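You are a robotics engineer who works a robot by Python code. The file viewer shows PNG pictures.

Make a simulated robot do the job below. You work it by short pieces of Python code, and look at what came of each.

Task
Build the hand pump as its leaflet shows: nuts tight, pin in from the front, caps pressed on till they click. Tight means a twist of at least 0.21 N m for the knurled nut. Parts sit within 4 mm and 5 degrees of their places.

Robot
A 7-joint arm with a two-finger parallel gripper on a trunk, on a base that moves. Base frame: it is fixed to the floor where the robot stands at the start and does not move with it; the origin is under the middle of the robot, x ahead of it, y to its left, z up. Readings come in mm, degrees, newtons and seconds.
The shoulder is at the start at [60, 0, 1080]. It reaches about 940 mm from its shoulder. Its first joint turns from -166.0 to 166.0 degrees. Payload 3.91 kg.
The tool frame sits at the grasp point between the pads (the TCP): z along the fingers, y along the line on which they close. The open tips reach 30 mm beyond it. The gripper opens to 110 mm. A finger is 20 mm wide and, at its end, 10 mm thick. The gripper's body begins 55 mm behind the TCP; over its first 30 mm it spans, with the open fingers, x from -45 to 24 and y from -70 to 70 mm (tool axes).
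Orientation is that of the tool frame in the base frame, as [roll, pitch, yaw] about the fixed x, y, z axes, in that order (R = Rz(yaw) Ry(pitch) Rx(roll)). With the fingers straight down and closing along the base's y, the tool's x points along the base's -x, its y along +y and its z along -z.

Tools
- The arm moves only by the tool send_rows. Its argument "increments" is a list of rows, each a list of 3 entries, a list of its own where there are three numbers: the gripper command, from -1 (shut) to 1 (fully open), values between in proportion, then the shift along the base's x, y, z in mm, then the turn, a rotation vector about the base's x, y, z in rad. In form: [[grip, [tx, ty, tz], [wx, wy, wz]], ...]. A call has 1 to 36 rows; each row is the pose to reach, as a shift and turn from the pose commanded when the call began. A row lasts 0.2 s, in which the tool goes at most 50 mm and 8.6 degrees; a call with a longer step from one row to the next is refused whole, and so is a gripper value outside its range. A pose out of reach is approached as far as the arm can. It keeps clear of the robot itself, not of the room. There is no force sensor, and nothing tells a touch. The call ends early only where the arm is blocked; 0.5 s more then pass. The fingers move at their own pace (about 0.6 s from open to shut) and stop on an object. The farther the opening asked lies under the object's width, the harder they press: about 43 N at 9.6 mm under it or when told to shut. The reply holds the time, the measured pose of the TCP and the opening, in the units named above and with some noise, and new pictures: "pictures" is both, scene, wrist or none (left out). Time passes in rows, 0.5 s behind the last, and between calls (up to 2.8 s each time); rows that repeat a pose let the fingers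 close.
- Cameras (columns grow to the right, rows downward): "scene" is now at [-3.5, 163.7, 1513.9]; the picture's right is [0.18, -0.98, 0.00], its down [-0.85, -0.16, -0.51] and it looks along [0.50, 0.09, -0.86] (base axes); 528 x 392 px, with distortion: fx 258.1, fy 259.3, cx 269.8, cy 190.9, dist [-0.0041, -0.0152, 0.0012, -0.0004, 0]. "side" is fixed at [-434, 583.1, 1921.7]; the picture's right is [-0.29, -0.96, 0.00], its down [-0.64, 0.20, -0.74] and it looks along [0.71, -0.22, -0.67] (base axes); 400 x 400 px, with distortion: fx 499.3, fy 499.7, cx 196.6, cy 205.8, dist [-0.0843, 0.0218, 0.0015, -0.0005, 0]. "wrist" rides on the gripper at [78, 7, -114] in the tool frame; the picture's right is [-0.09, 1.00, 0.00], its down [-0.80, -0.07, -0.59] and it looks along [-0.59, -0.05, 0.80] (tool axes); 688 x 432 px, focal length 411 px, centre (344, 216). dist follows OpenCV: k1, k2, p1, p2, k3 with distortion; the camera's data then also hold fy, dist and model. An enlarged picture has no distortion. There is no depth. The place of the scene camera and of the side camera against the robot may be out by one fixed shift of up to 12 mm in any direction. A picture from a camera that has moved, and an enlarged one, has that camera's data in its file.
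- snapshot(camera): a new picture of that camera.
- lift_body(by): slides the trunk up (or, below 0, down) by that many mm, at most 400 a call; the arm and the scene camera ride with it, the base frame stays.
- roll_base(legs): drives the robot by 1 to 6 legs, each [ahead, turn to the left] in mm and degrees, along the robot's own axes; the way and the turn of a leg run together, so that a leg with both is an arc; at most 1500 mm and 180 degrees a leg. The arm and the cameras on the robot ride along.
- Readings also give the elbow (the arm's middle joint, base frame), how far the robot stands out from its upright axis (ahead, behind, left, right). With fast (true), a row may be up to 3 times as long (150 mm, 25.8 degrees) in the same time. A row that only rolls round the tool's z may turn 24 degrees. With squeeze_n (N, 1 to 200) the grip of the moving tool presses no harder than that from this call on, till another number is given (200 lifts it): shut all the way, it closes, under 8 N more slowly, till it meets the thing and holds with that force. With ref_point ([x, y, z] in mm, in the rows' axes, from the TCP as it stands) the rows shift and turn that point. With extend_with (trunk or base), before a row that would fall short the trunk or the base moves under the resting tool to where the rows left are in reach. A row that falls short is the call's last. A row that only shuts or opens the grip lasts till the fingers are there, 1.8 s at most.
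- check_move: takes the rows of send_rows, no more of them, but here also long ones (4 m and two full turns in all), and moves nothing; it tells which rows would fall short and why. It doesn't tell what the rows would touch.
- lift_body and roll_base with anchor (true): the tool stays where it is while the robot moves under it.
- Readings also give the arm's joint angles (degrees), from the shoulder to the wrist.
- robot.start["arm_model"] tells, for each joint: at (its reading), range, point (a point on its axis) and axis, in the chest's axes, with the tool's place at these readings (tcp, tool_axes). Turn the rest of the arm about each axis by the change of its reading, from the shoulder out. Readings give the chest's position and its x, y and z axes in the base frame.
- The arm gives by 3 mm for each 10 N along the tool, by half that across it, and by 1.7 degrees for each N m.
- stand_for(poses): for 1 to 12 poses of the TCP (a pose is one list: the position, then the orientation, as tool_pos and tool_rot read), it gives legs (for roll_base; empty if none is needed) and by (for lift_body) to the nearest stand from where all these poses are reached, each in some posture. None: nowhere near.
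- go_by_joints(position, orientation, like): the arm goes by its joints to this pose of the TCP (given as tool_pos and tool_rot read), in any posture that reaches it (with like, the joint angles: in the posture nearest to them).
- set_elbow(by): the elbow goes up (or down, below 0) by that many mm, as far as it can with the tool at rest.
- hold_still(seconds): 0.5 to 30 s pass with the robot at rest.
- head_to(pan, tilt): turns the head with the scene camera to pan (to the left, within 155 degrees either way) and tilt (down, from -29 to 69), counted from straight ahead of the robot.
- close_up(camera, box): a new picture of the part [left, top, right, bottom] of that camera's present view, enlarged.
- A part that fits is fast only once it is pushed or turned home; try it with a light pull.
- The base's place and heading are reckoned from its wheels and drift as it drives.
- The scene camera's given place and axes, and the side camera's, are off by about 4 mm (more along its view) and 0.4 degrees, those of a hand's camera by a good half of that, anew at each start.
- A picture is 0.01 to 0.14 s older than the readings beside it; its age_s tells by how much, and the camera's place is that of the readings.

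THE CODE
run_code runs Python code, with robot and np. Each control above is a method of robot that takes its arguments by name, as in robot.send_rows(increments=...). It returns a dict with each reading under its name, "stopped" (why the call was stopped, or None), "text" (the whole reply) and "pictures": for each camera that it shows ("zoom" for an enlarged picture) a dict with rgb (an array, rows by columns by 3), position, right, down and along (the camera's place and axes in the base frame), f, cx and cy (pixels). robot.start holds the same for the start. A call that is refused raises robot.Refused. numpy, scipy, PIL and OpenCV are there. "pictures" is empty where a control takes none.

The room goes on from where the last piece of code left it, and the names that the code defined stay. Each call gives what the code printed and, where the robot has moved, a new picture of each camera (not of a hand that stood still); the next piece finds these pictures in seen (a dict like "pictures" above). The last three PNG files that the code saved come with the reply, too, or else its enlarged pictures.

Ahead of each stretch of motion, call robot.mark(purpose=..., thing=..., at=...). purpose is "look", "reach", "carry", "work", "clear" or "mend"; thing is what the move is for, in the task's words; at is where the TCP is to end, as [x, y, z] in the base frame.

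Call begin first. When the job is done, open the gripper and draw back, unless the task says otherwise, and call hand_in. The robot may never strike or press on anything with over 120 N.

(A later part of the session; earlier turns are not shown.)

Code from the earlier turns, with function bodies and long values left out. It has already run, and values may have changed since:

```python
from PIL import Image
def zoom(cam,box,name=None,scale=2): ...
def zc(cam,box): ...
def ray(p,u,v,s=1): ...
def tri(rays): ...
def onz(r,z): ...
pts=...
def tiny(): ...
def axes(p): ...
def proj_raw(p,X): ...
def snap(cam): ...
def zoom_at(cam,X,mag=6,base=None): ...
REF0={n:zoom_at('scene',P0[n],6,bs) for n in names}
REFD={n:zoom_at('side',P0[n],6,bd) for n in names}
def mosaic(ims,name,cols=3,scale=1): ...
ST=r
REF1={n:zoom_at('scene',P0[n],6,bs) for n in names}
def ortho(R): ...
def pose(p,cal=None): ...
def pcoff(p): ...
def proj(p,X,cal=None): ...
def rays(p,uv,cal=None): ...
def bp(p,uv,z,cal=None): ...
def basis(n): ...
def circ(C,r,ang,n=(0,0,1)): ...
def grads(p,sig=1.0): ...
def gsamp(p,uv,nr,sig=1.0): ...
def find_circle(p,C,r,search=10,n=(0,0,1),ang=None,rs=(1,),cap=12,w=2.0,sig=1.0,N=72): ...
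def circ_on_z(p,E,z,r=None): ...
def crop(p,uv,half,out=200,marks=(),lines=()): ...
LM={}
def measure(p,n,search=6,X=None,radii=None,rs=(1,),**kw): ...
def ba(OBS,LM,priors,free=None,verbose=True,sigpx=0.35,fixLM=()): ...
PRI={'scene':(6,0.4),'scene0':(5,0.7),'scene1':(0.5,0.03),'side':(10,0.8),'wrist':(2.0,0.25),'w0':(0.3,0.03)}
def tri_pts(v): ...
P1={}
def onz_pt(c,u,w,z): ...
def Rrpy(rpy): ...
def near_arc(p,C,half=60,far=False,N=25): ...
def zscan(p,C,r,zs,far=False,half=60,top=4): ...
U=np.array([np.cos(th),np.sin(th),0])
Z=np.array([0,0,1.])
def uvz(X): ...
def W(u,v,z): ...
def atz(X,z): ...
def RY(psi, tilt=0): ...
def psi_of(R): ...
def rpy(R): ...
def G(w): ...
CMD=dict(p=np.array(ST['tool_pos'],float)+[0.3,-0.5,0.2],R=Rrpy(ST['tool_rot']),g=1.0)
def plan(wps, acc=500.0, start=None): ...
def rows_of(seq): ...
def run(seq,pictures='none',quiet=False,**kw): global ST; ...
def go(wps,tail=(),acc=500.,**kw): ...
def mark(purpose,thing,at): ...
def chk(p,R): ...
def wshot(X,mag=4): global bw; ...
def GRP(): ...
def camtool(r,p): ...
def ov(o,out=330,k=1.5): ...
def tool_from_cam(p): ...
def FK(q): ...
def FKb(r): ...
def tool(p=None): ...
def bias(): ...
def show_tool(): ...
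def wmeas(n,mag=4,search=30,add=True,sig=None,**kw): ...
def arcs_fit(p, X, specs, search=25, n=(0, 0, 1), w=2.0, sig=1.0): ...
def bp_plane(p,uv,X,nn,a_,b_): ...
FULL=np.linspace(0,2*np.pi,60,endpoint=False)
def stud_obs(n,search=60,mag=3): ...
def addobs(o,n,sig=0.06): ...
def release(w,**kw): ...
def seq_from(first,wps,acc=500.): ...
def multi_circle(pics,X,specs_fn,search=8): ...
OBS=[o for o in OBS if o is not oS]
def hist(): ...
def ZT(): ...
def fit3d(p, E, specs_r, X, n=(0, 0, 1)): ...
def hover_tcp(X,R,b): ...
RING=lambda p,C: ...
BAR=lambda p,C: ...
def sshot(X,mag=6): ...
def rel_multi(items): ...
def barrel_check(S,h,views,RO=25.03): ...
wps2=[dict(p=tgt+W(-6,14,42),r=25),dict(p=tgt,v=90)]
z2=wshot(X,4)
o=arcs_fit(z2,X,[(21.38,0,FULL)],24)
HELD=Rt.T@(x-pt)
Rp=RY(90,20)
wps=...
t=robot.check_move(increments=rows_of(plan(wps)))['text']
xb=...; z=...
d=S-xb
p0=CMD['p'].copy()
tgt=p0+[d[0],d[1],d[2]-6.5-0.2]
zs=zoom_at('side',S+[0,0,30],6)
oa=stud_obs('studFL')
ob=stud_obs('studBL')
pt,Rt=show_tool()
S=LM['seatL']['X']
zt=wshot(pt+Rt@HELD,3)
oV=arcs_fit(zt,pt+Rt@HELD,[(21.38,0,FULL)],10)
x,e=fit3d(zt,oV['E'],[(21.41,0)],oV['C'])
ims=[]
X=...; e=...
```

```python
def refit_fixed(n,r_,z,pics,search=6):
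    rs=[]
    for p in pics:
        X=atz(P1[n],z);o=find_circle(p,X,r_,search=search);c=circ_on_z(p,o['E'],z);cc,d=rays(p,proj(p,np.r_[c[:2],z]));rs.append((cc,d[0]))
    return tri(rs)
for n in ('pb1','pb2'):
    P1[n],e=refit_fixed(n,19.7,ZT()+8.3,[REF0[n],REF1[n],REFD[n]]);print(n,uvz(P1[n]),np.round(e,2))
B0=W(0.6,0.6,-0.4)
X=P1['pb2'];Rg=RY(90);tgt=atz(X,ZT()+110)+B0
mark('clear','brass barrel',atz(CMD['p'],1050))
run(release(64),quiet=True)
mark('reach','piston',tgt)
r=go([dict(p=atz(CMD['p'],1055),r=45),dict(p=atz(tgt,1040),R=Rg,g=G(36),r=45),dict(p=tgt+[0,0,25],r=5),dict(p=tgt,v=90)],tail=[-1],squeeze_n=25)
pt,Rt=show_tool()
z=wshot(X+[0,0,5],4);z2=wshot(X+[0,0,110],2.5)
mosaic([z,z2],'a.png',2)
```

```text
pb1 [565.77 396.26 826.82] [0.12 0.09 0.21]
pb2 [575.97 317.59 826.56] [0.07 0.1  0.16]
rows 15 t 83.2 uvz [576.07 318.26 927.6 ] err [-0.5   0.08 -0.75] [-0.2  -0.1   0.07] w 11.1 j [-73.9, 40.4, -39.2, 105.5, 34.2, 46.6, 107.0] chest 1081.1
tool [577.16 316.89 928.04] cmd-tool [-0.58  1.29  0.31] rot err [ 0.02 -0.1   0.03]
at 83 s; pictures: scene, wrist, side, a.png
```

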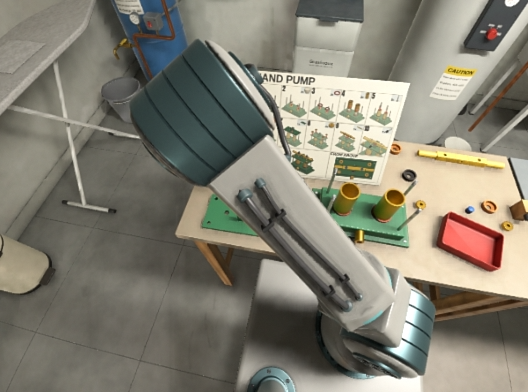

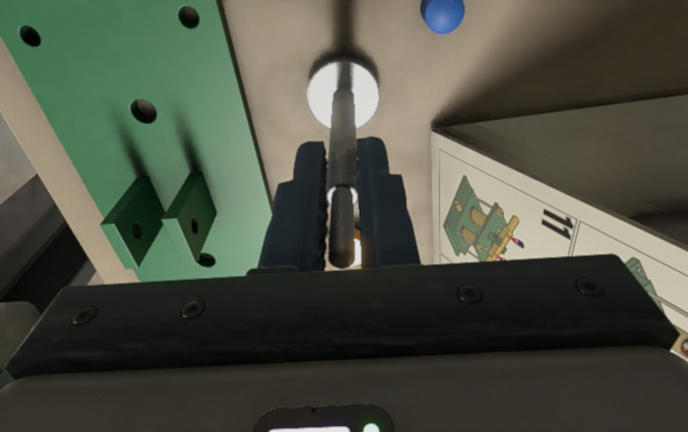

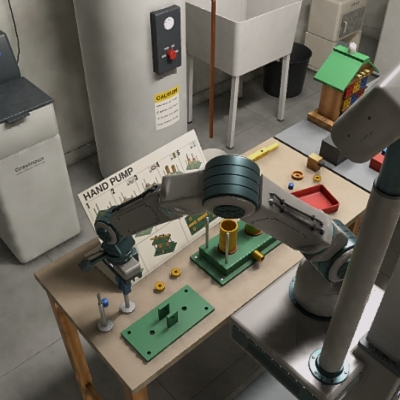

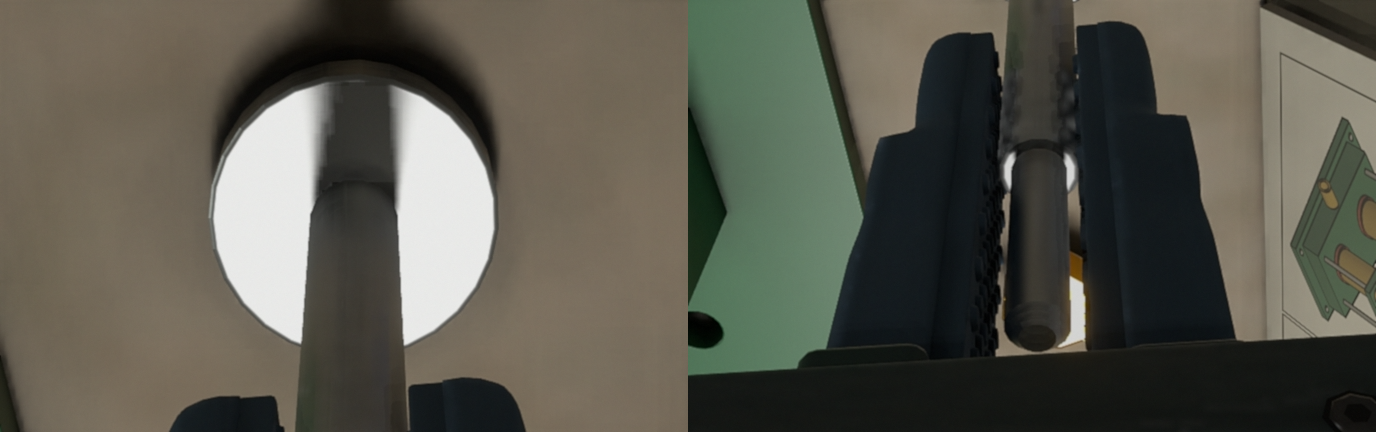

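```python
for n,r_ in (('plBL',4.9),('plL',7.03),('plFL',4.9)):
    zz=wshot(LM[n]['X'],6);addobs(arcs_fit(zz,LM[n]['X'],[(r_,0,FULL)],24),n)
s=ba(OBS,LM,PRI,verbose=False);pt,Rt=show_tool()
X=atz(P1['pb2'],ZT()+8.0)
o=find_circle(z,X,19.1,search=14,rs=np.linspace(.97,1.03,5));c=circ_on_z(z,o['E'],X[2]);print('disc',uvz(np.r_[c[:2],X[2]]),c[2]);RD=c[2]
HELD=Rt.T@(np.r_[c[:2],X[2]]-pt);print(HELD)
for n in 'RL':
    S=LM['seat'+n]['X'];p=sshot(S+[0,0,60]);o=arcs_fit(p,S+[0,0,78.6],[(21.36,0,FULL)],6);print(n,uvz(o['C']-S),o['frac'])
    LM['top'+n]=dict(X=o['C'],type='top')
T=LM['topR']['X']
tgt=hover_tcp(T+[0,0,8+12],Rg,B0)
mark('carry','piston',tgt-[0,0,80])
r=go([dict(p=atz(CMD['p'],1120),r=70),dict(p=atz(tgt,1135),r=25),dict(p=tgt+[0,0,12],r=5),dict(p=tgt,v=35)])
pt,Rt=show_tool()
z=wshot(T+[0,0,10],3)
oD=arcs_fit(z,pt+Rt@HELD,[(RD,0,FULL)],10);oT=arcs_fit(z,T,[(21.38,0,near_arc(z,T,70)),(25.03,0,near_arc(z,T,85))],14)
print('disc-mouth',uvz(oD['C']-oT['C']),'mouth',uvz(oT['C']-T),Rt.T@(oD['C']-pt))
zs=zoom_at('side',T+[0,0,10],6)
mosaic([ov(oD,400),ov(oT,400),zs],'a.png',3)
```

```text
plBL d [ 2.01 -0.57] rms 0.03 score 0.44 frac 0.55
plL d [ 2.31 -0.56] rms 0.05 score 0.52 frac 0.68
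plFL d [ 1.93 -0.57] rms 0.06 score 0.34 frac 0.48
tool [575.7  317.   927.44] cmd-tool [0.88 1.19 0.91] rot err [ 0.02 -0.1   0.03]
disc [575.79 317.23 826.59] 18.783987082722565
[  0.18  -0.08 100.85]
R [ 1.02 -0.49 78.6 ] 1.0
L [-0.53 -0.2  78.6 ] 1.0
rows 18 t 87.3 uvz [ 528.92 -114.01 1074.9 ] err [-0.21  0.65  0.3 ] [-0.2  -0.2   0.07] w 11.0 j [-74.4, -23.6, -75.1, 130.6, -27.1, 58.7, 105.5] chest 1080.6
tool [ 528.1  -114.3  1074.89] cmd-tool [ 1.03 -0.36 -0.3 ] rot err [ 0.04 -0.2  -0.04]
disc-mouth [ 0.55 -0.7  19.9 ] mouth [-0.63  1.72  0.  ] [  0.18  -0.08 100.85]
at 87 s; pictures: scene, wrist, side, a.png
```

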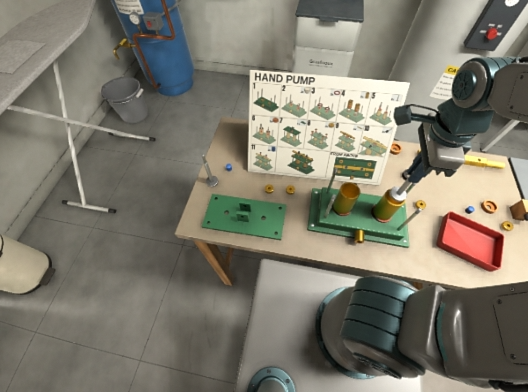

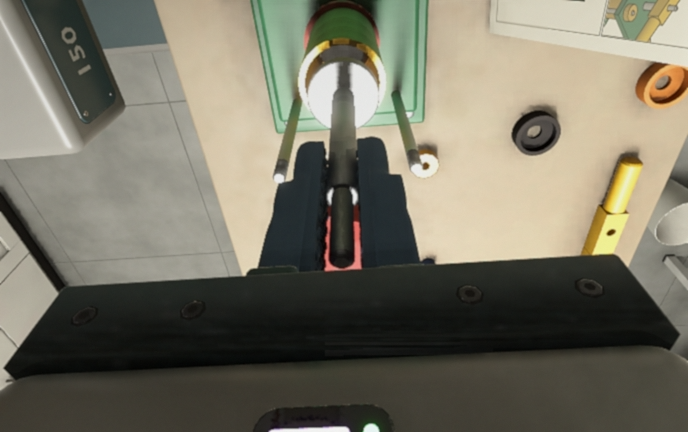

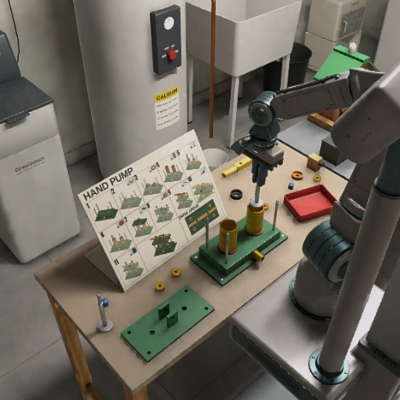

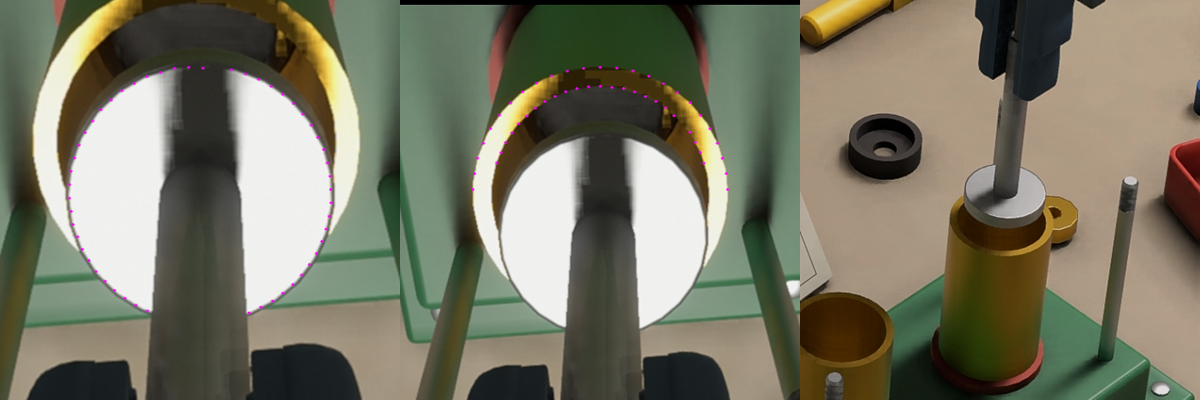

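```python
p0=CMD['p'].copy();tgt=p0+W(-1.0,0.85,-80.3)
mark('carry','piston',tgt)
r=go([dict(p=atz(tgt,p0[2]-8),v=40,r=2),dict(p=atz(tgt,p0[2]-22),v=40,r=2),dict(p=tgt+[0,0,8],v=90,r=2),dict(p=tgt,v=25)])
pt,Rt=show_tool()
z=wshot(T+[0,0,10],2.5)
oT=arcs_fit(z,T,[(21.38,0,near_arc(z,T,70)),(25.03,0,near_arc(z,T,70))],16)
print('tool-mouth',uvz(pt-oT['C']))
zs=zoom_at('side',T+[0,0,20],6)
mosaic([z,zs],'a.png',3)
```

```text
rows 8 t 89.1 uvz [ 528.02 -114.81  995.1 ] err [-0.11 -1.    0.8 ] [-0.2  -0.2   0.07] w 11.0 j [-93.9, -22.7, -98.8, 137.1, -33.3, 44.2, 109.6] chest 1081.0
tool [ 527.35 -113.98  994.24] cmd-tool [0.78 0.17 0.06] rot err [-0.15 -0.22 -0.02]
tool-mouth [-0.16 -0.58 40.09]
at 89 s; pictures: scene, wrist, side, a.png
```

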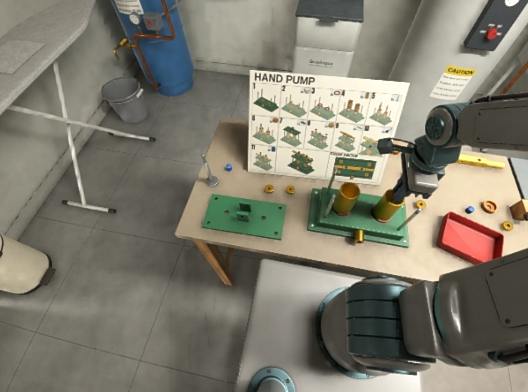

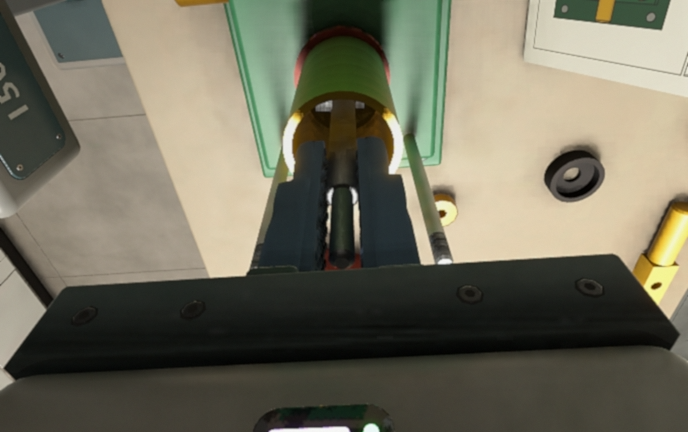

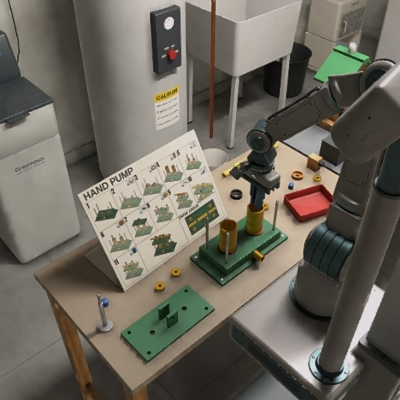

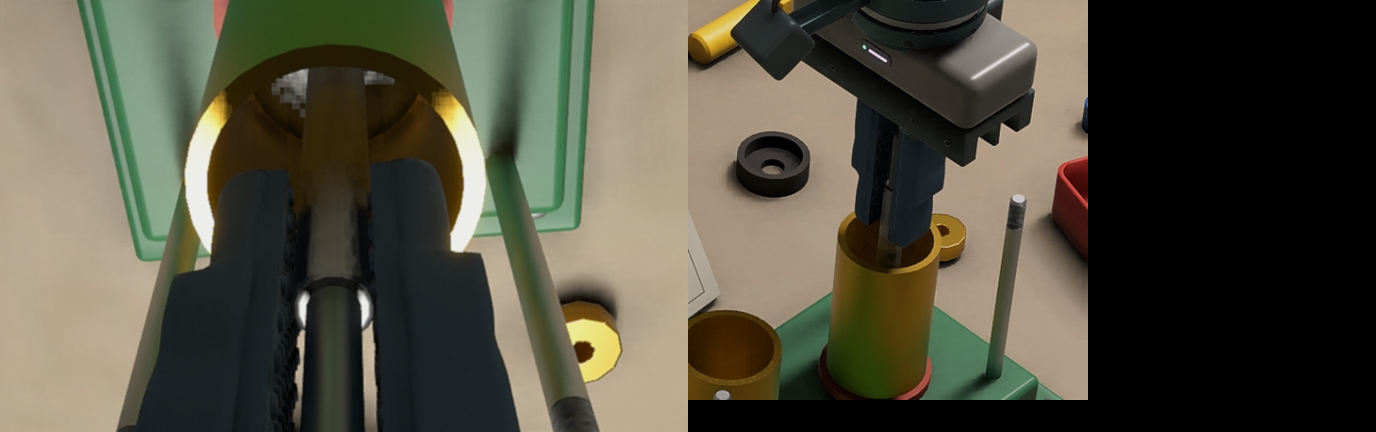

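```python
P1['pb1'],e=refit_fixed('pb1',19.7,ZT()+8.3,[REF0['pb1'],REF1['pb1'],REFD['pb1']])
B0=W(0.8,0.6,0.2)
X=P1['pb1'];tgt=atz(X,ZT()+109.5)+B0
mark('clear','piston',atz(CMD['p'],1070))
run(release(34),quiet=True)
mark('reach','piston',tgt)
r=go([dict(p=atz(CMD['p'],1085),r=35),dict(p=atz(tgt,1045),R=Rg,g=G(36),r=50),dict(p=tgt+[0,0,25],r=5),dict(p=tgt,v=90)],tail=[-1],squeeze_n=25)
pt,Rt=show_tool()
z=wshot(X+[0,0,5],4)
X=atz(X,ZT()+8.0);oD=arcs_fit(z,X,[(RD,0,FULL)],20);HELD=Rt.T@(oD['C']-pt);print(HELD,uvz(oD['C']-X))
zs=zoom_at('side',T+[0,0,30],6);zsc=sshot(T+[0,0,30])
mosaic([ov(oD,400),zs,zsc],'a.png',3)
```

```text
rows 19 t 95.1 uvz [565.82 397.4  928.1 ] err [-1.47  0.93 -0.19] [-0.3  -0.2  -0.03] w 11.5 j [-81.1, 48.7, -44.9, 93.6, 40.0, 55.1, 112.2] chest 1080.2
tool [565.37 396.33 927.6 ] cmd-tool [1.92 0.14 0.68] rot err [-0.19 -0.17 -0.09]
[  0.18   0.06 101.02] [-0.76  0.3   0.  ]
at 95 s; pictures: scene, wrist, side, a.png
```

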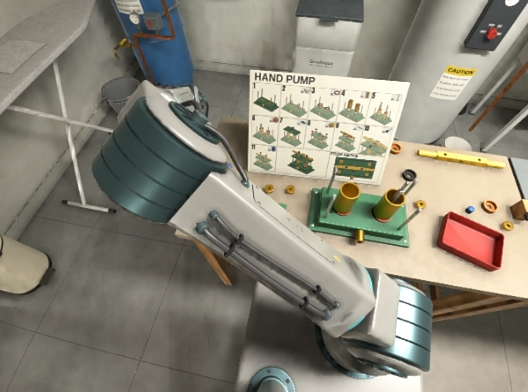

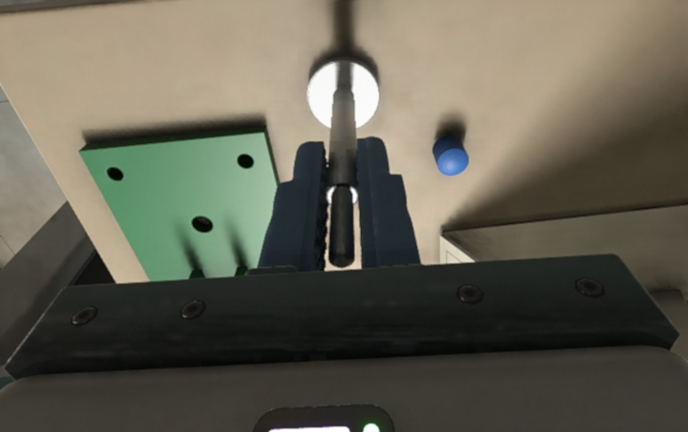

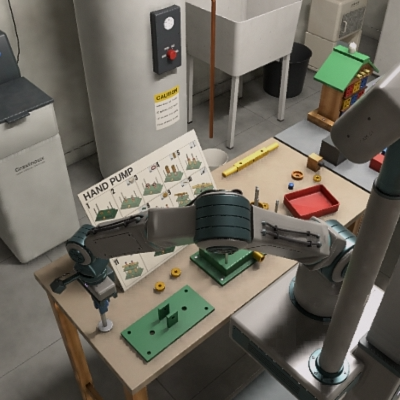

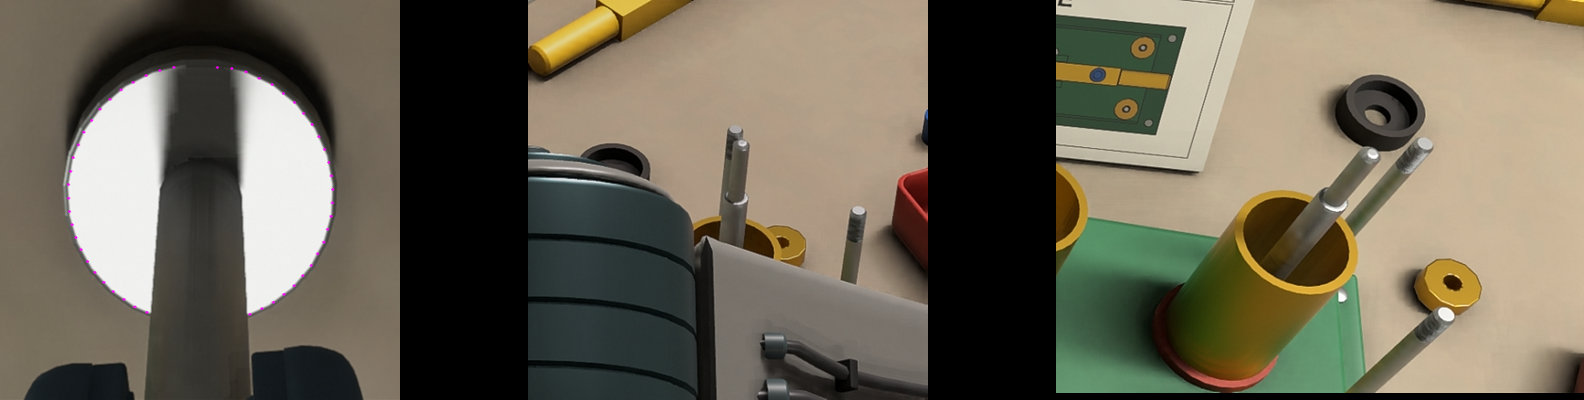

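```python
for n,r_ in (('plBL',4.9),('plL',7.03),('plFL',4.9)):
    zz=wshot(LM[n]['X'],6);addobs(arcs_fit(zz,LM[n]['X'],[(r_,0,FULL)],24),n)
CAPW=wshot(P1['cap1'],6)
s=ba(OBS,LM,PRI,verbose=False);show_tool()
S=LM['seatL']['X'];p=sshot(S+[0,0,60]);o=arcs_fit(p,S+[0,0,78.6],[(21.36,0,FULL)],6);T=o['C'];print('mouth-seat',uvz(T-S))
tgt=hover_tcp(atz(S,T[2]+8+12),Rg,B0)
mark('carry','piston',tgt-[0,0,80])
r=go([dict(p=atz(CMD['p'],1120),r=80),dict(p=atz(tgt,1135),r=25),dict(p=tgt+[0,0,12],r=5),dict(p=tgt,v=35)])
oa=stud_obs('studFL',20,6);addobs(oa,'studFL');ob=stud_obs('studBL',20,6);addobs(ob,'studBL')
s=ba(OBS,LM,PRI,verbose=False);S=LM['seatL']['X']
pt,Rt=show_tool()
z=wshot(T+[0,0,10],3)
oD=arcs_fit(z,pt+Rt@HELD,[(RD,0,FULL)],10);oT=arcs_fit(z,atz(S,S[2]+78.6),[(21.38,0,near_arc(z,T,70)),(25.03,0,near_arc(z,T,85))],14)
print('disc-mouth',uvz(oD['C']-oT['C']),'mouth-seat',uvz(oT['C']-S),Rt.T@(oD['C']-pt))
mosaic([ov(oD,400),ov(oT,400),ov(oa,400),ov(ob,400)],'a.png',4)
```

```text
plBL d [-0.84  0.37] rms 0.05 score 0.73 frac 0.65
plL d [-1.04  0.32] rms 0.07 score 0.71 frac 0.97
plFL d [-0.46  0.44] rms 0.04 score 0.73 frac 0.83
tool [566.1  396.42 928.32] cmd-tool [ 1.19  0.05 -0.03] rot err [-0.19 -0.17 -0.09]
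mouth-seat [-0.54 -0.13 78.6 ]
rows 17 t 99.0 uvz [ 526.71   -4.08 1074.7 ] err [-1.59 -0.01 -0.69] [ 0.2  -0.   -0.03] w 11.1 j [-89.8, -22.1, -71.4, 132.0, -24.8, 57.8, 123.7] chest 1080.6
studFL d [-0.46  1.13] rms 0.04 score 0.70 frac 0.98
studBL d [-0.14  1.12] rms 0.04 score 0.51 frac 0.80
tool [ 527.74   -4.8  1075.67] cmd-tool [ 0.56  0.73 -0.27] rot err [ 0.2  -0.11 -0.09]
disc-mouth [ 1.2   0.12 20.12] mouth-seat [-0.9 -0.1 78.6] [  0.07  -0.09 101.02]
at 99 s; pictures: scene, wrist, side, a.png
```

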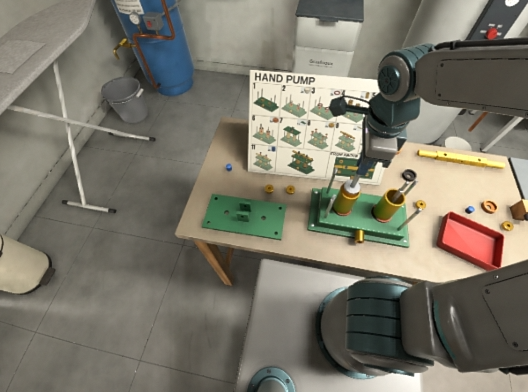

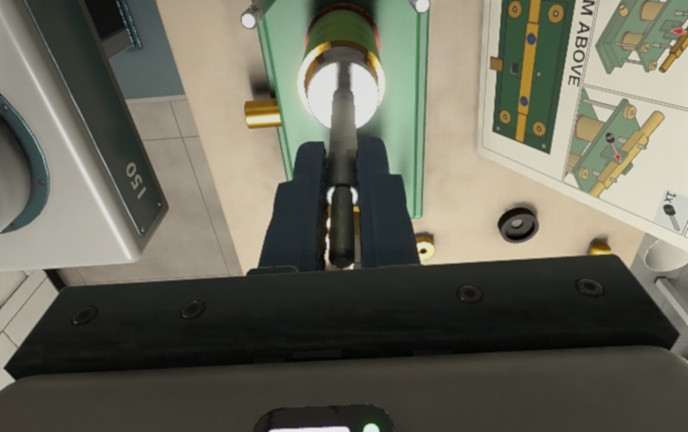

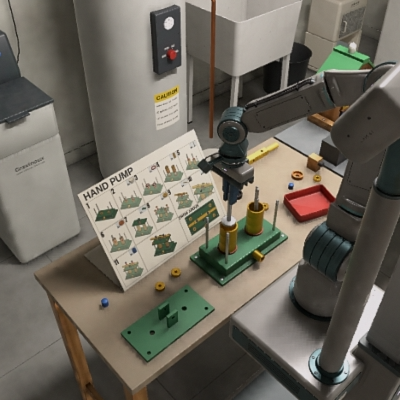

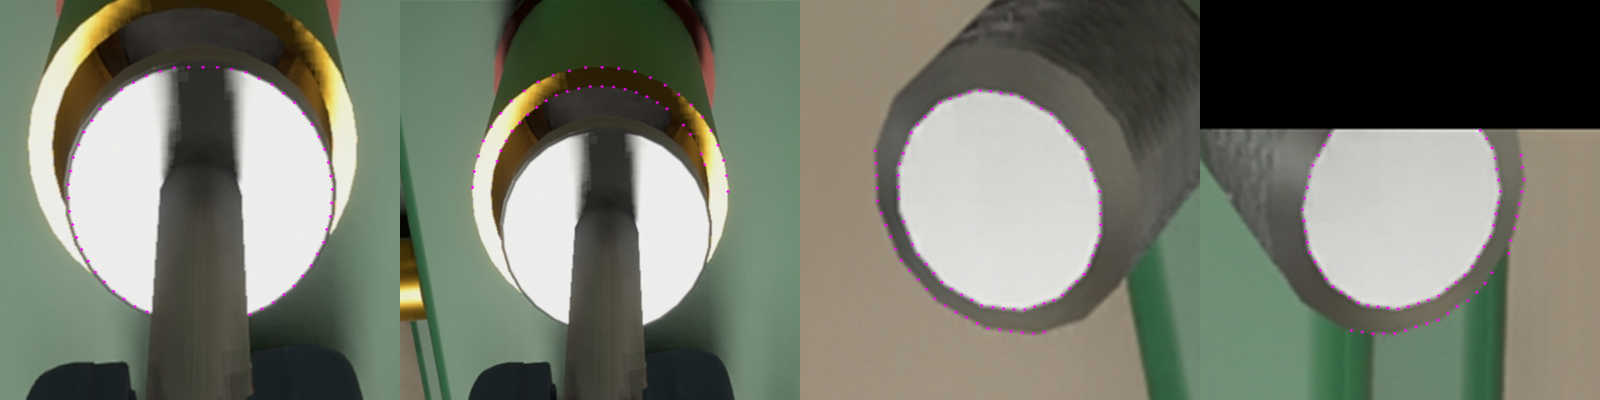

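```python
p0=CMD['p'].copy();tgt=p0+W(-0.8,-0.05,-80.4)
mark('carry','piston',tgt)
r=go([dict(p=atz(tgt,p0[2]-8),v=40,r=2),dict(p=atz(tgt,p0[2]-22),v=40,r=2),dict(p=tgt+[0,0,8],v=90,r=2),dict(p=tgt,v=25)])
oa=stud_obs('studFL',40,5);addobs(oa,'studFL');ob=stud_obs('studBL',40,5);addobs(ob,'studBL')
s=ba(OBS,LM,PRI,verbose=False);S=LM['seatL']['X']
pt,Rt=show_tool();print('piston bottom - seat',uvz(pt+Rt@(HELD+[0,0,8])-S))
for n in ('cup1','cup2','levL','levR'): print(n,uvz(LM[n]['X']))
print('cup hole',[ (D['cup2'].get('grp'),circ_on_z(D['cup2'],find_circle(D['cup2'],LM['cup2']['X']-[0,0,8.8],6.8,search=2,rs=np.linspace(.9,1.1,9))['E'],LM['cup2']['X'][2]-8.8)[2]) for D in (REF0,REF1,REFD)])
tiny()
```

```text
rows 8 t 100.9 uvz [527.04  -4.55 995.5 ] err [-0.45 -0.44  0.51] [ 0.2  -0.   -0.13] w 11.1 j [-112.1, -19.6, -98.4, 138.7, -29.4, 42.1, 126.1] chest 1081.0
studFL d [-0.09  0.83] rms 0.04 score 0.40 frac 0.58
studBL d [-0.47  0.88] rms 0.04 score 0.40 frac 0.58
tool [527.09  -5.04 995.95] cmd-tool [ 0.4   0.92 -0.95] rot err [ 0.23 -0.06 -0.1 ]
piston bottom - seat [-0.28 -0.08 10.86]
cup1 [ 808.97 -182.04  832.94]
cup2 [ 632.92 -452.6   832.94]
levL [ 803.05 -341.32  838.84]
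levR [ 802.22 -451.46  838.84]
cup hole [('scene0', np.float64(6.5499248555857905)), ('scene1', np.float64(6.635922714987981)), (None, np.float64(6.476108506812329))]
at 101 s; pictures: scene, wrist, side, t.png
```

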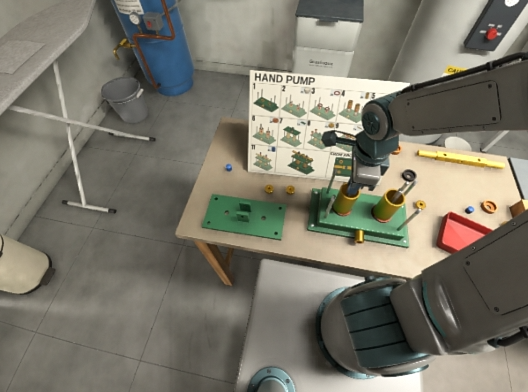

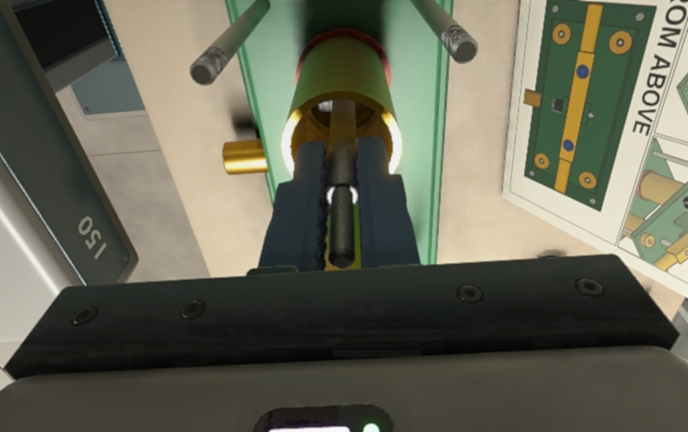

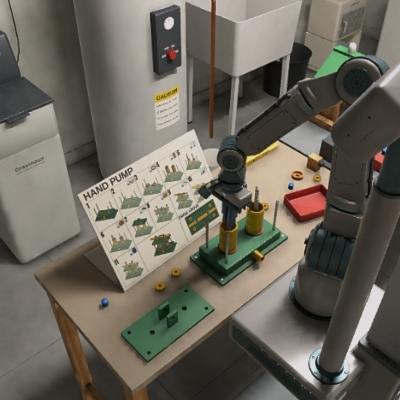

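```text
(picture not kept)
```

```python
X=LM['cup2']['X'];Rg=RY(180);tgt=X+[0,0,30-7.5]+W(-0.4,1.0,-0.3)
mark('clear','piston',atz(CMD['p'],1070))
run(release(34),quiet=True)
mark('reach','orange piston cup',tgt)
r=go([dict(p=atz(CMD['p'],1090),r=25),dict(p=W(570,-220,1085),R=RY(140),r=60),dict(p=atz(tgt,990),R=Rg,g=G(58),r=60),dict(p=tgt+[0,0,25],r=5),dict(p=tgt,v=80)],tail=[-1],squeeze_n=15)
pt,Rt=show_tool()
z=wshot(X,3)
CUP=lambda p,C:[(16.4,0,FULL),(20.53,0,near_arc(p,C,55)),(20.53,0,near_arc(p,C,55,far=True))]
oV=arcs_fit(z,X,CUP(z,X),20)
x,e=fit3d(z,oV['E'],[(16.4,0),(20.53,0)],oV['C']);HELD=Rt.T@(x-pt);print(uvz(oV['C']-X),uvz(x-X),HELD,e)
CAPW2=wshot(P1['cap2'],6);NUT4W=wshot(LM['nut4']['X'],6);PINW=wshot(P1['pin']+U*10,4)
T=LM['seatL']['X']+[0,0,78.6]
zs=zoom_at('side',T+[0,0,30],6);zsc=sshot(T+[0,0,30])
mosaic([ov(oV,400),zs,zsc],'a.png',3)
```

```text
rows 21 t 107.5 uvz [ 633.13 -453.16  854.5 ] err [ 0.6  -1.56 -0.64] [ 0.   -0.   -0.03] w 38.8 j [-98.2, -72.2, -115.2, 85.5, -68.7, 67.7, -4.4] chest 1078.9
tool [ 632.03 -454.12  856.03] cmd-tool [ 0.49  2.52 -0.89] rot err [ 0.01  0.07 -0.04]
[-0.75 -1.65  0.  ] [-1.2  -1.64  0.75] [ 0.28 -0.12 22.34] 0.04654869604476275
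at 108 s; pictures: scene, wrist, side, a.png
```

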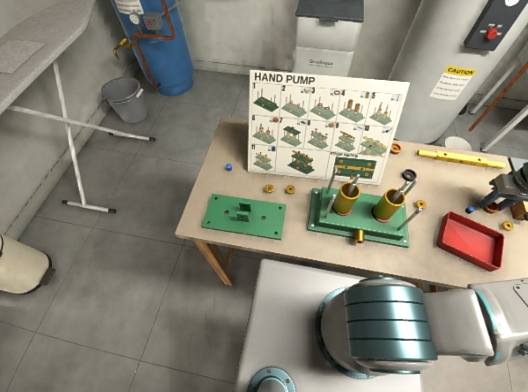

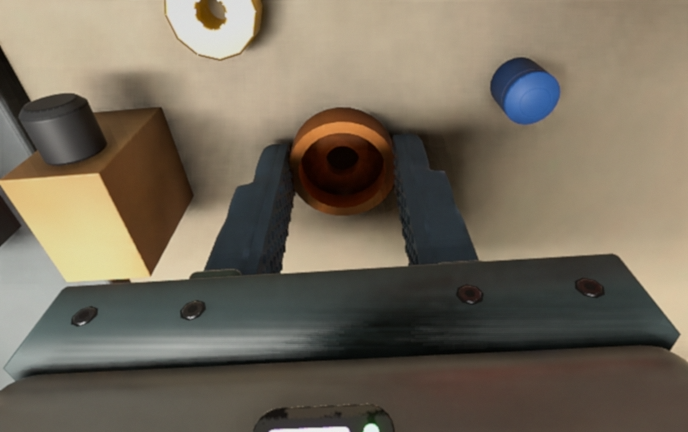

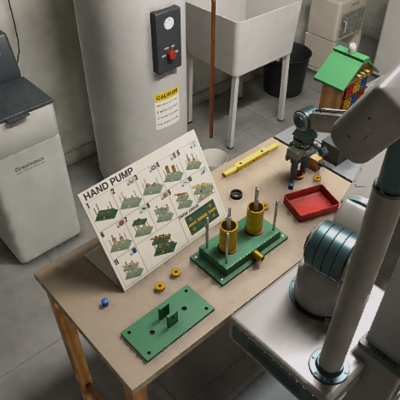

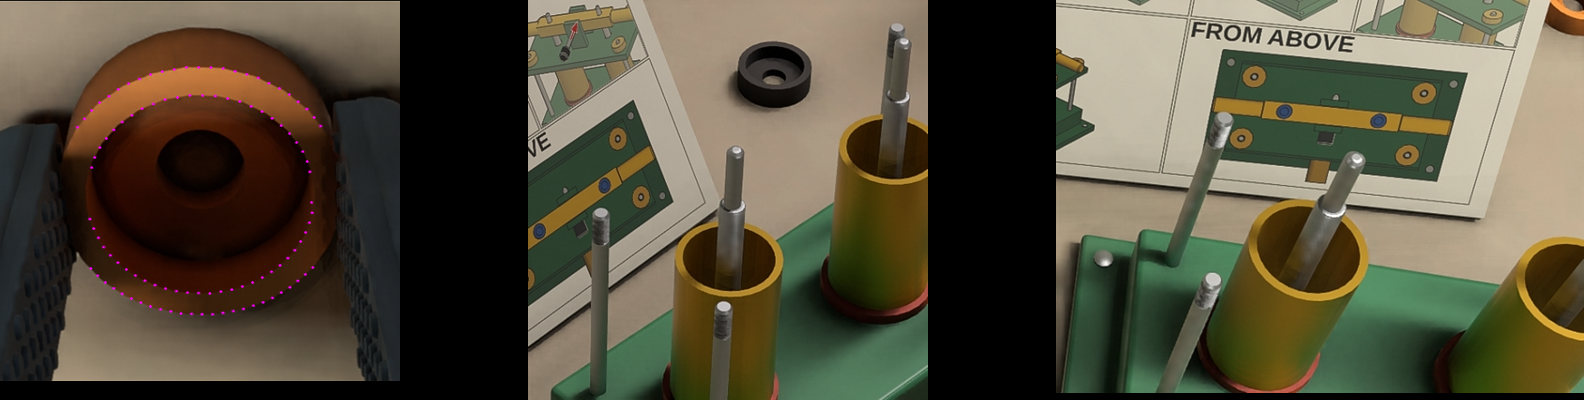

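```python
def sil(p,X,zs,r_,search=4,axis=Z,sig=0.8):
    # mid line of a cylinder's outline: returns rays through its centre at heights zs (X + axis*z)
    o,_=pose(p);X=np.array(X,float);C=X+np.outer(zs,axis);vd=C.mean(0)-o;lat=np.cross(axis,vd);lat/=np.linalg.norm(lat)
    mm=p['f']/np.linalg.norm(vd);ts=np.arange(-search,search+1e-6,0.05)
    def prof(sg):
        P=C[:,None]+lat*(sg*r_+ts)[None,:,None];uv=proj(p,P.reshape(-1,3)).reshape(len(zs),len(ts),2)
        t=proj(p,C[-1:])[0]-proj(p,C[:1])[0];nr=np.array([t[1],-t[0]])/np.linalg.norm(t)
        g=gsamp(p,uv,nr,sig);return g/(g+25)
    a,b_=prof(-1).mean(0),prof(1).mean(0);sc=a+b_;i=sc.argmax()
    def pk(a):
        m=np.abs(ts-ts[i])<=max(0.5,1.0/mm);aa=np.where(m,a,0);w=np.clip(aa-0.9*aa.max(),0,None);return (w*ts).sum()/w.sum()
    ta,tb=pk(a),pk(b_);t=(ta+tb)/2
    return dict(lat=lat,pt=C.mean(0)+lat*t,r=r_+(tb-ta)/2,sc=sc[i]/2,p=p,E=np.vstack([proj(p,C+lat*(-r_+ta)),proj(p,C+lat*(r_+tb))]),uv=proj(p,C.mean(0))[0])
def sil_xy(ss):
    A=np.array([s['lat'][:2] for s in ss]);b_=np.array([s['lat'][:2]@s['pt'][:2] for s in ss])
    x=np.linalg.lstsq(A,b_,rcond=None)[0];return np.r_[x,ss[0]['pt'][2]],A@x-b_
ROD={};ims=[]
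for n in 'LR':
    S=LM['seat'+n]['X'];views=[zoom_at('side',S+[0,0,110],6),sshot(S+[0,0,110])]
    for nm,zs_,r_ in (('thin',np.linspace(124,140,12),4.0),('thick',np.linspace(90,110,12),6.0)):
        ss=[sil(p,S,zs_,r_,3) for p in views];x,_=sil_xy(ss);ROD[n+nm]=x
        print(n,nm,uvz(x-S),[round(s['r'],2) for s in ss],[round(s['sc'],2) for s in ss])
        ims+=[crop(s['p'],s['uv'],40,200,[(s['E'],(255,0,255))]) for s in ss]
    x,e,os_=multi_circle(views,S+[0,0,78.6],lambda p:[(21.36,0,FULL)],5);print(n,'mouth',uvz(x-S),np.round(e,2));ROD[n+'mouth']=x
mosaic(ims,'a.png',8);print(uvz(ST['elbow']))
```

```text
L thin [ -0.74  -0.37 132.  ] [np.float64(3.93), np.float64(3.96)] [np.float64(0.62), np.float64(0.59)]
L thick [ -0.7   -0.42 100.  ] [np.float64(6.03), np.float64(6.09)] [np.float64(0.55), np.float64(0.61)]
L mouth [-0.89 -0.03 79.22] [0.03 0.03]
R thin [  1.05  -1.02 132.  ] [np.float64(3.9), np.float64(3.9)] [np.float64(0.45), np.float64(0.6)]
R thick [  1.6   -1.42 100.  ] [np.float64(6.14), np.float64(6.03)] [np.float64(0.51), np.float64(0.63)]
R mouth [ 0.76 -0.22 79.22] [0.01 0.01]
[ 309.88 -392.33 1178.5 ]
at 108 s; pictures: a.png
```

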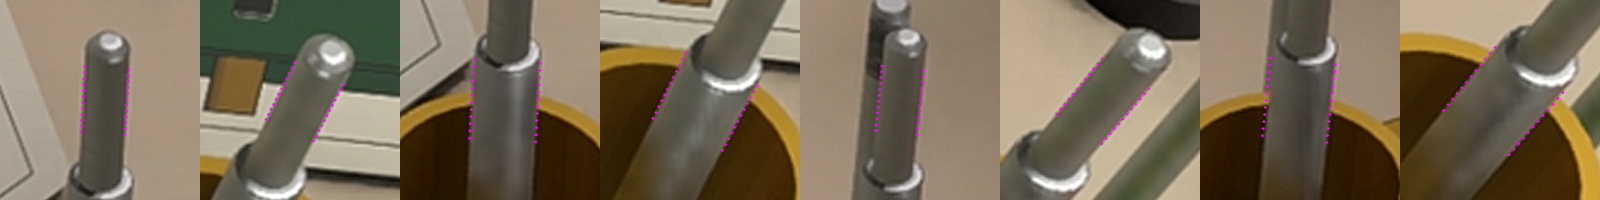

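```python
S=LM['seatL']['X'];A=(ROD['Lthin']+ROD['Lthick'])/2
tgt=hover_tcp(atz(A,S[2]+139),Rg,W(0.5,0.9,-0.5))
mark('carry','orange piston cup',tgt-[0,0,52])
r=go([dict(p=atz(CMD['p'],1000),r=60),dict(p=W(570,-230,1095),r=70),dict(p=atz(tgt,1100),r=25),dict(p=tgt+[0,0,24],r=5),dict(p=tgt,v=40)])
pt,Rt=show_tool();print(uvz(r['elbow']))
z=wshot(pt+Rt@HELD+[0,0,-10],2.5)
oV=arcs_fit(z,pt+Rt@HELD,CUP(z,S),10);x,e=fit3d(z,oV['E'],[(16.4,0),(20.53,0)],oV['C']);print('in hand',Rt.T@(x-pt))
zm=wshot(ROD['Lmouth'],3);oT=arcs_fit(zm,ROD['Lmouth'],[(21.36,0,near_arc(zm,S,60)),(25.03,0,near_arc(zm,S,80))],16);print('mouth seen',uvz(oT['C']-ROD['Lmouth']),'cup-mouth',uvz(oV['C']-oT['C']))
zs=zoom_at('side',pt-[0,0,35],6);zsc=sshot(pt-[0,0,35])
mosaic([z,ov(oT,400),zs,zsc],'a.png',2)
```

```text
rows 20 t 112.0 uvz [ 527.02   -5.09 1037.6 ] err [-0.58 -1.37  0.69] [-0.    0.   -0.13] w 38.7 j [-99.9, -24.7, -81.4, 135.5, -31.2, 52.8, 39.6] chest 1079.4
tool [ 526.96   -4.19 1037.43] cmd-tool [ 0.64  0.47 -0.52] rot err [ 0.09  0.06 -0.14]
[ 286.17 -178.1  1431.6 ]
in hand [ 0.26 -0.12 22.18]
mouth seen [-0.25  0.45  0.  ] cup-mouth [ 0.37 -0.36 59.8 ]
at 112 s; pictures: scene, wrist, side, a.png
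```

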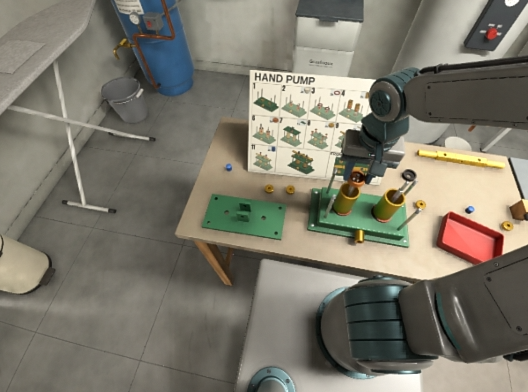

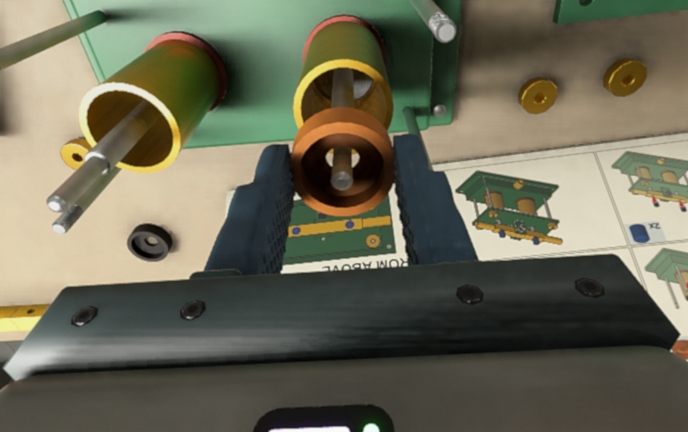

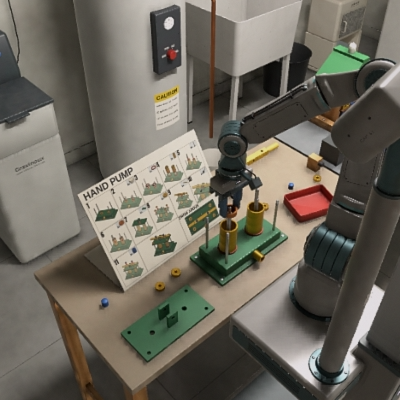

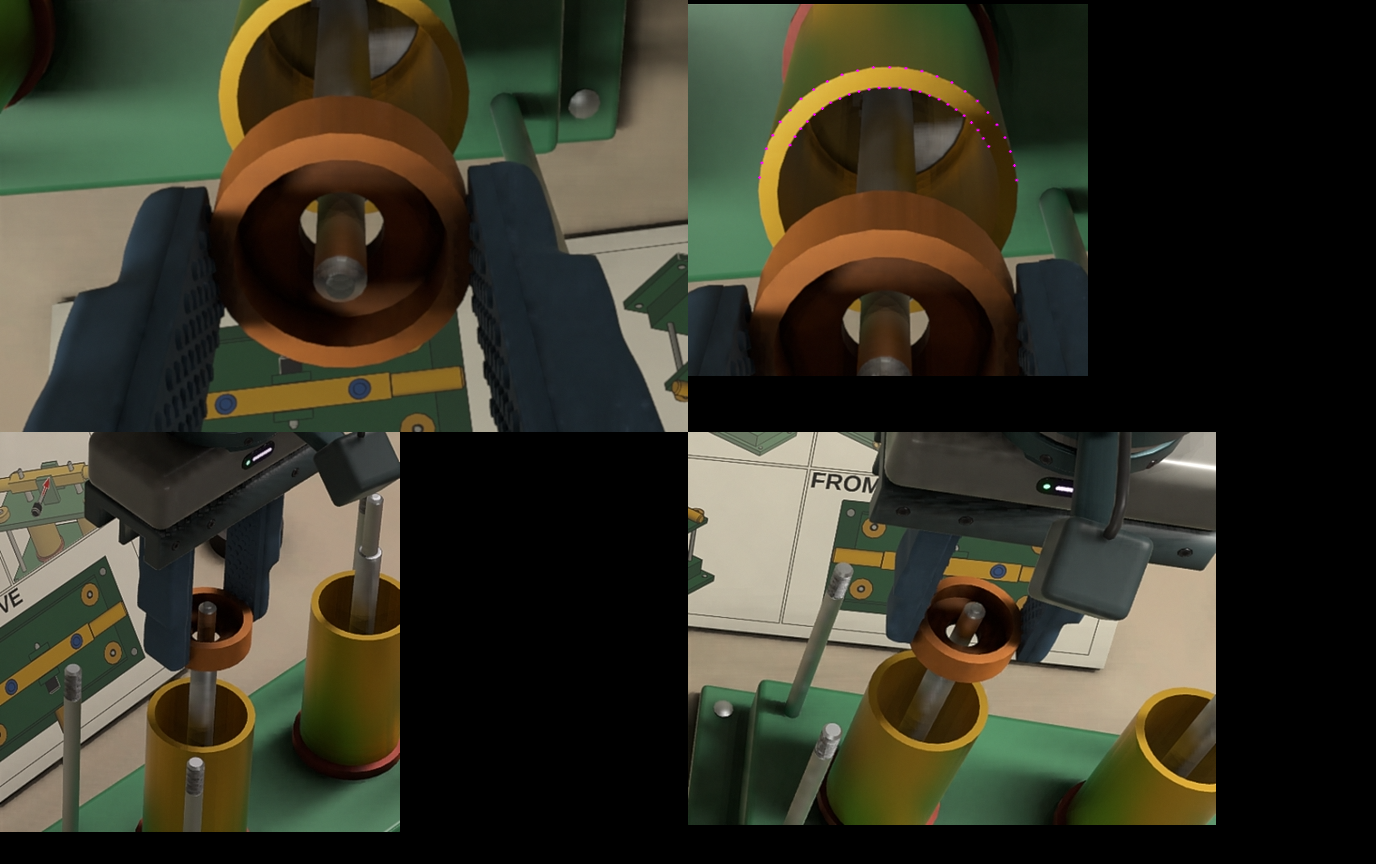

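```python
addobs(stud_obs('studFL',30,5),'studFL')
for n in ('nut1','nut2'):
    zz=wshot(LM[n]['X'],6);addobs(arcs_fit(zz,LM[n]['X'],[(4.33,0,FULL)],14),n,0.15)
SR=LM['seatR']['X'];zr=wshot(SR+[0,0,110],3)
p0=CMD['p'].copy();tgt=p0+W(-0.25,0.15,-50.3)
mark('carry','orange piston cup',tgt)
r=go([dict(p=atz(tgt,p0[2]-7),v=25,r=1),dict(p=atz(tgt,p0[2]-17),v=25,r=1),dict(p=tgt+[0,0,9],v=60,r=1),dict(p=tgt,v=20)])
pt,Rt=show_tool()
z=wshot(pt+Rt@HELD+[0,0,-5],2.5)
oV=arcs_fit(z,pt+Rt@HELD,CUP(z,S),10);x,e=fit3d(z,oV['E'],[(16.4,0),(20.53,0)],oV['C']);print('in hand',Rt.T@(x-pt),'above mouth',uvz(x-ROD['Lmouth']))
zs=zoom_at('side',pt-[0,0,25],6)
mosaic([z,zs],'a.png',2)
```

```text
studFL d [-0.13  0.47] rms 0.04 score 0.63 frac 1.00
nut1 d [0.27 0.86] rms 0.08 score 0.52 frac 0.87
nut2 d [0.18 0.79] rms 0.07 score 0.51 frac 0.90
rows 9 t 114.1 uvz [527.12  -4.37 985.7 ] err [-0.23 -0.8  -0.91] [-0.    0.   -0.13] w 38.7 j [-113.3, -24.6, -97.6, 139.1, -36.6, 43.7, 43.3] chest 1079.4
tool [527.47  -4.46 986.79] cmd-tool [-0.12  0.88 -0.18] rot err [ 0.1   0.01 -0.14]
in hand [ 0.18 -0.13 22.36] above mouth [ 0.63 -0.17  9.14]
at 114 s; pictures: scene, wrist, side, a.png
```

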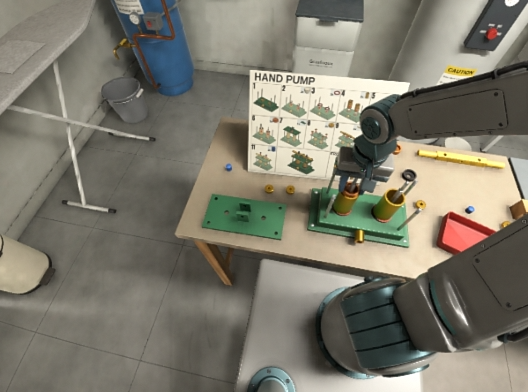

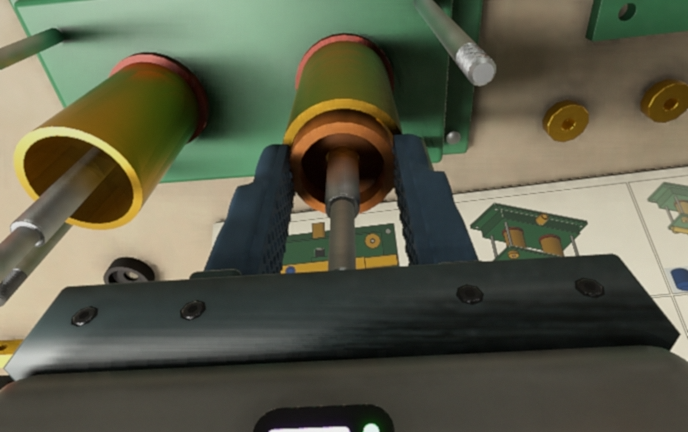

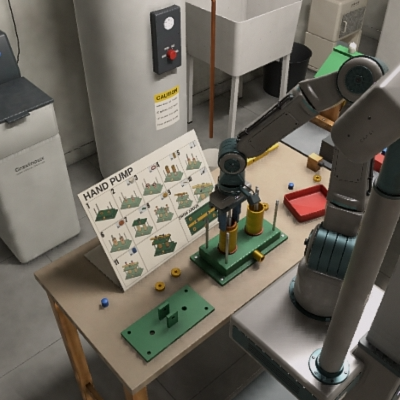

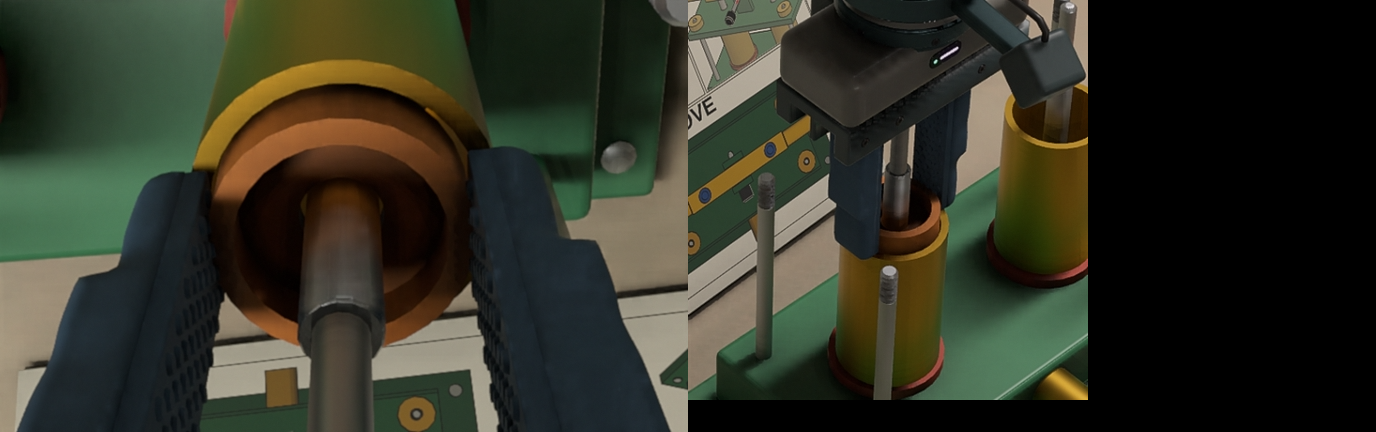

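```python
mark('clear','orange piston cup',atz(CMD['p'],1070))
run(release(56),quiet=True)
z=wshot(ROD['Lmouth']-[0,0,20],2.5);Image.fromarray((255*(z['rgb']/255.)**0.7).astype(np.uint8)).save('a.png')
s=ba(OBS,LM,PRI,verbose=False)
X=LM['cup1']['X'];Rg=RY(270,12);tgt=X-[0,0,7]-Rg@[0,0,30]+W(0.2,1.5,-0.4)
wps=[dict(p=atz(CMD['p'],1090),r=25),dict(p=W(590,-190,1085),R=RY(230,5),r=60),dict(p=tgt+W(-35,-50,130),R=Rg,g=G(58),r=60),dict(p=tgt+W(0,-6,30),r=10),dict(p=tgt,v=70)]
print(robot.check_move(increments=rows_of(plan(wps)))['text'])
```

```text
every row is in reach
at 115 s; pictures: scene, wrist, side, a.png
```

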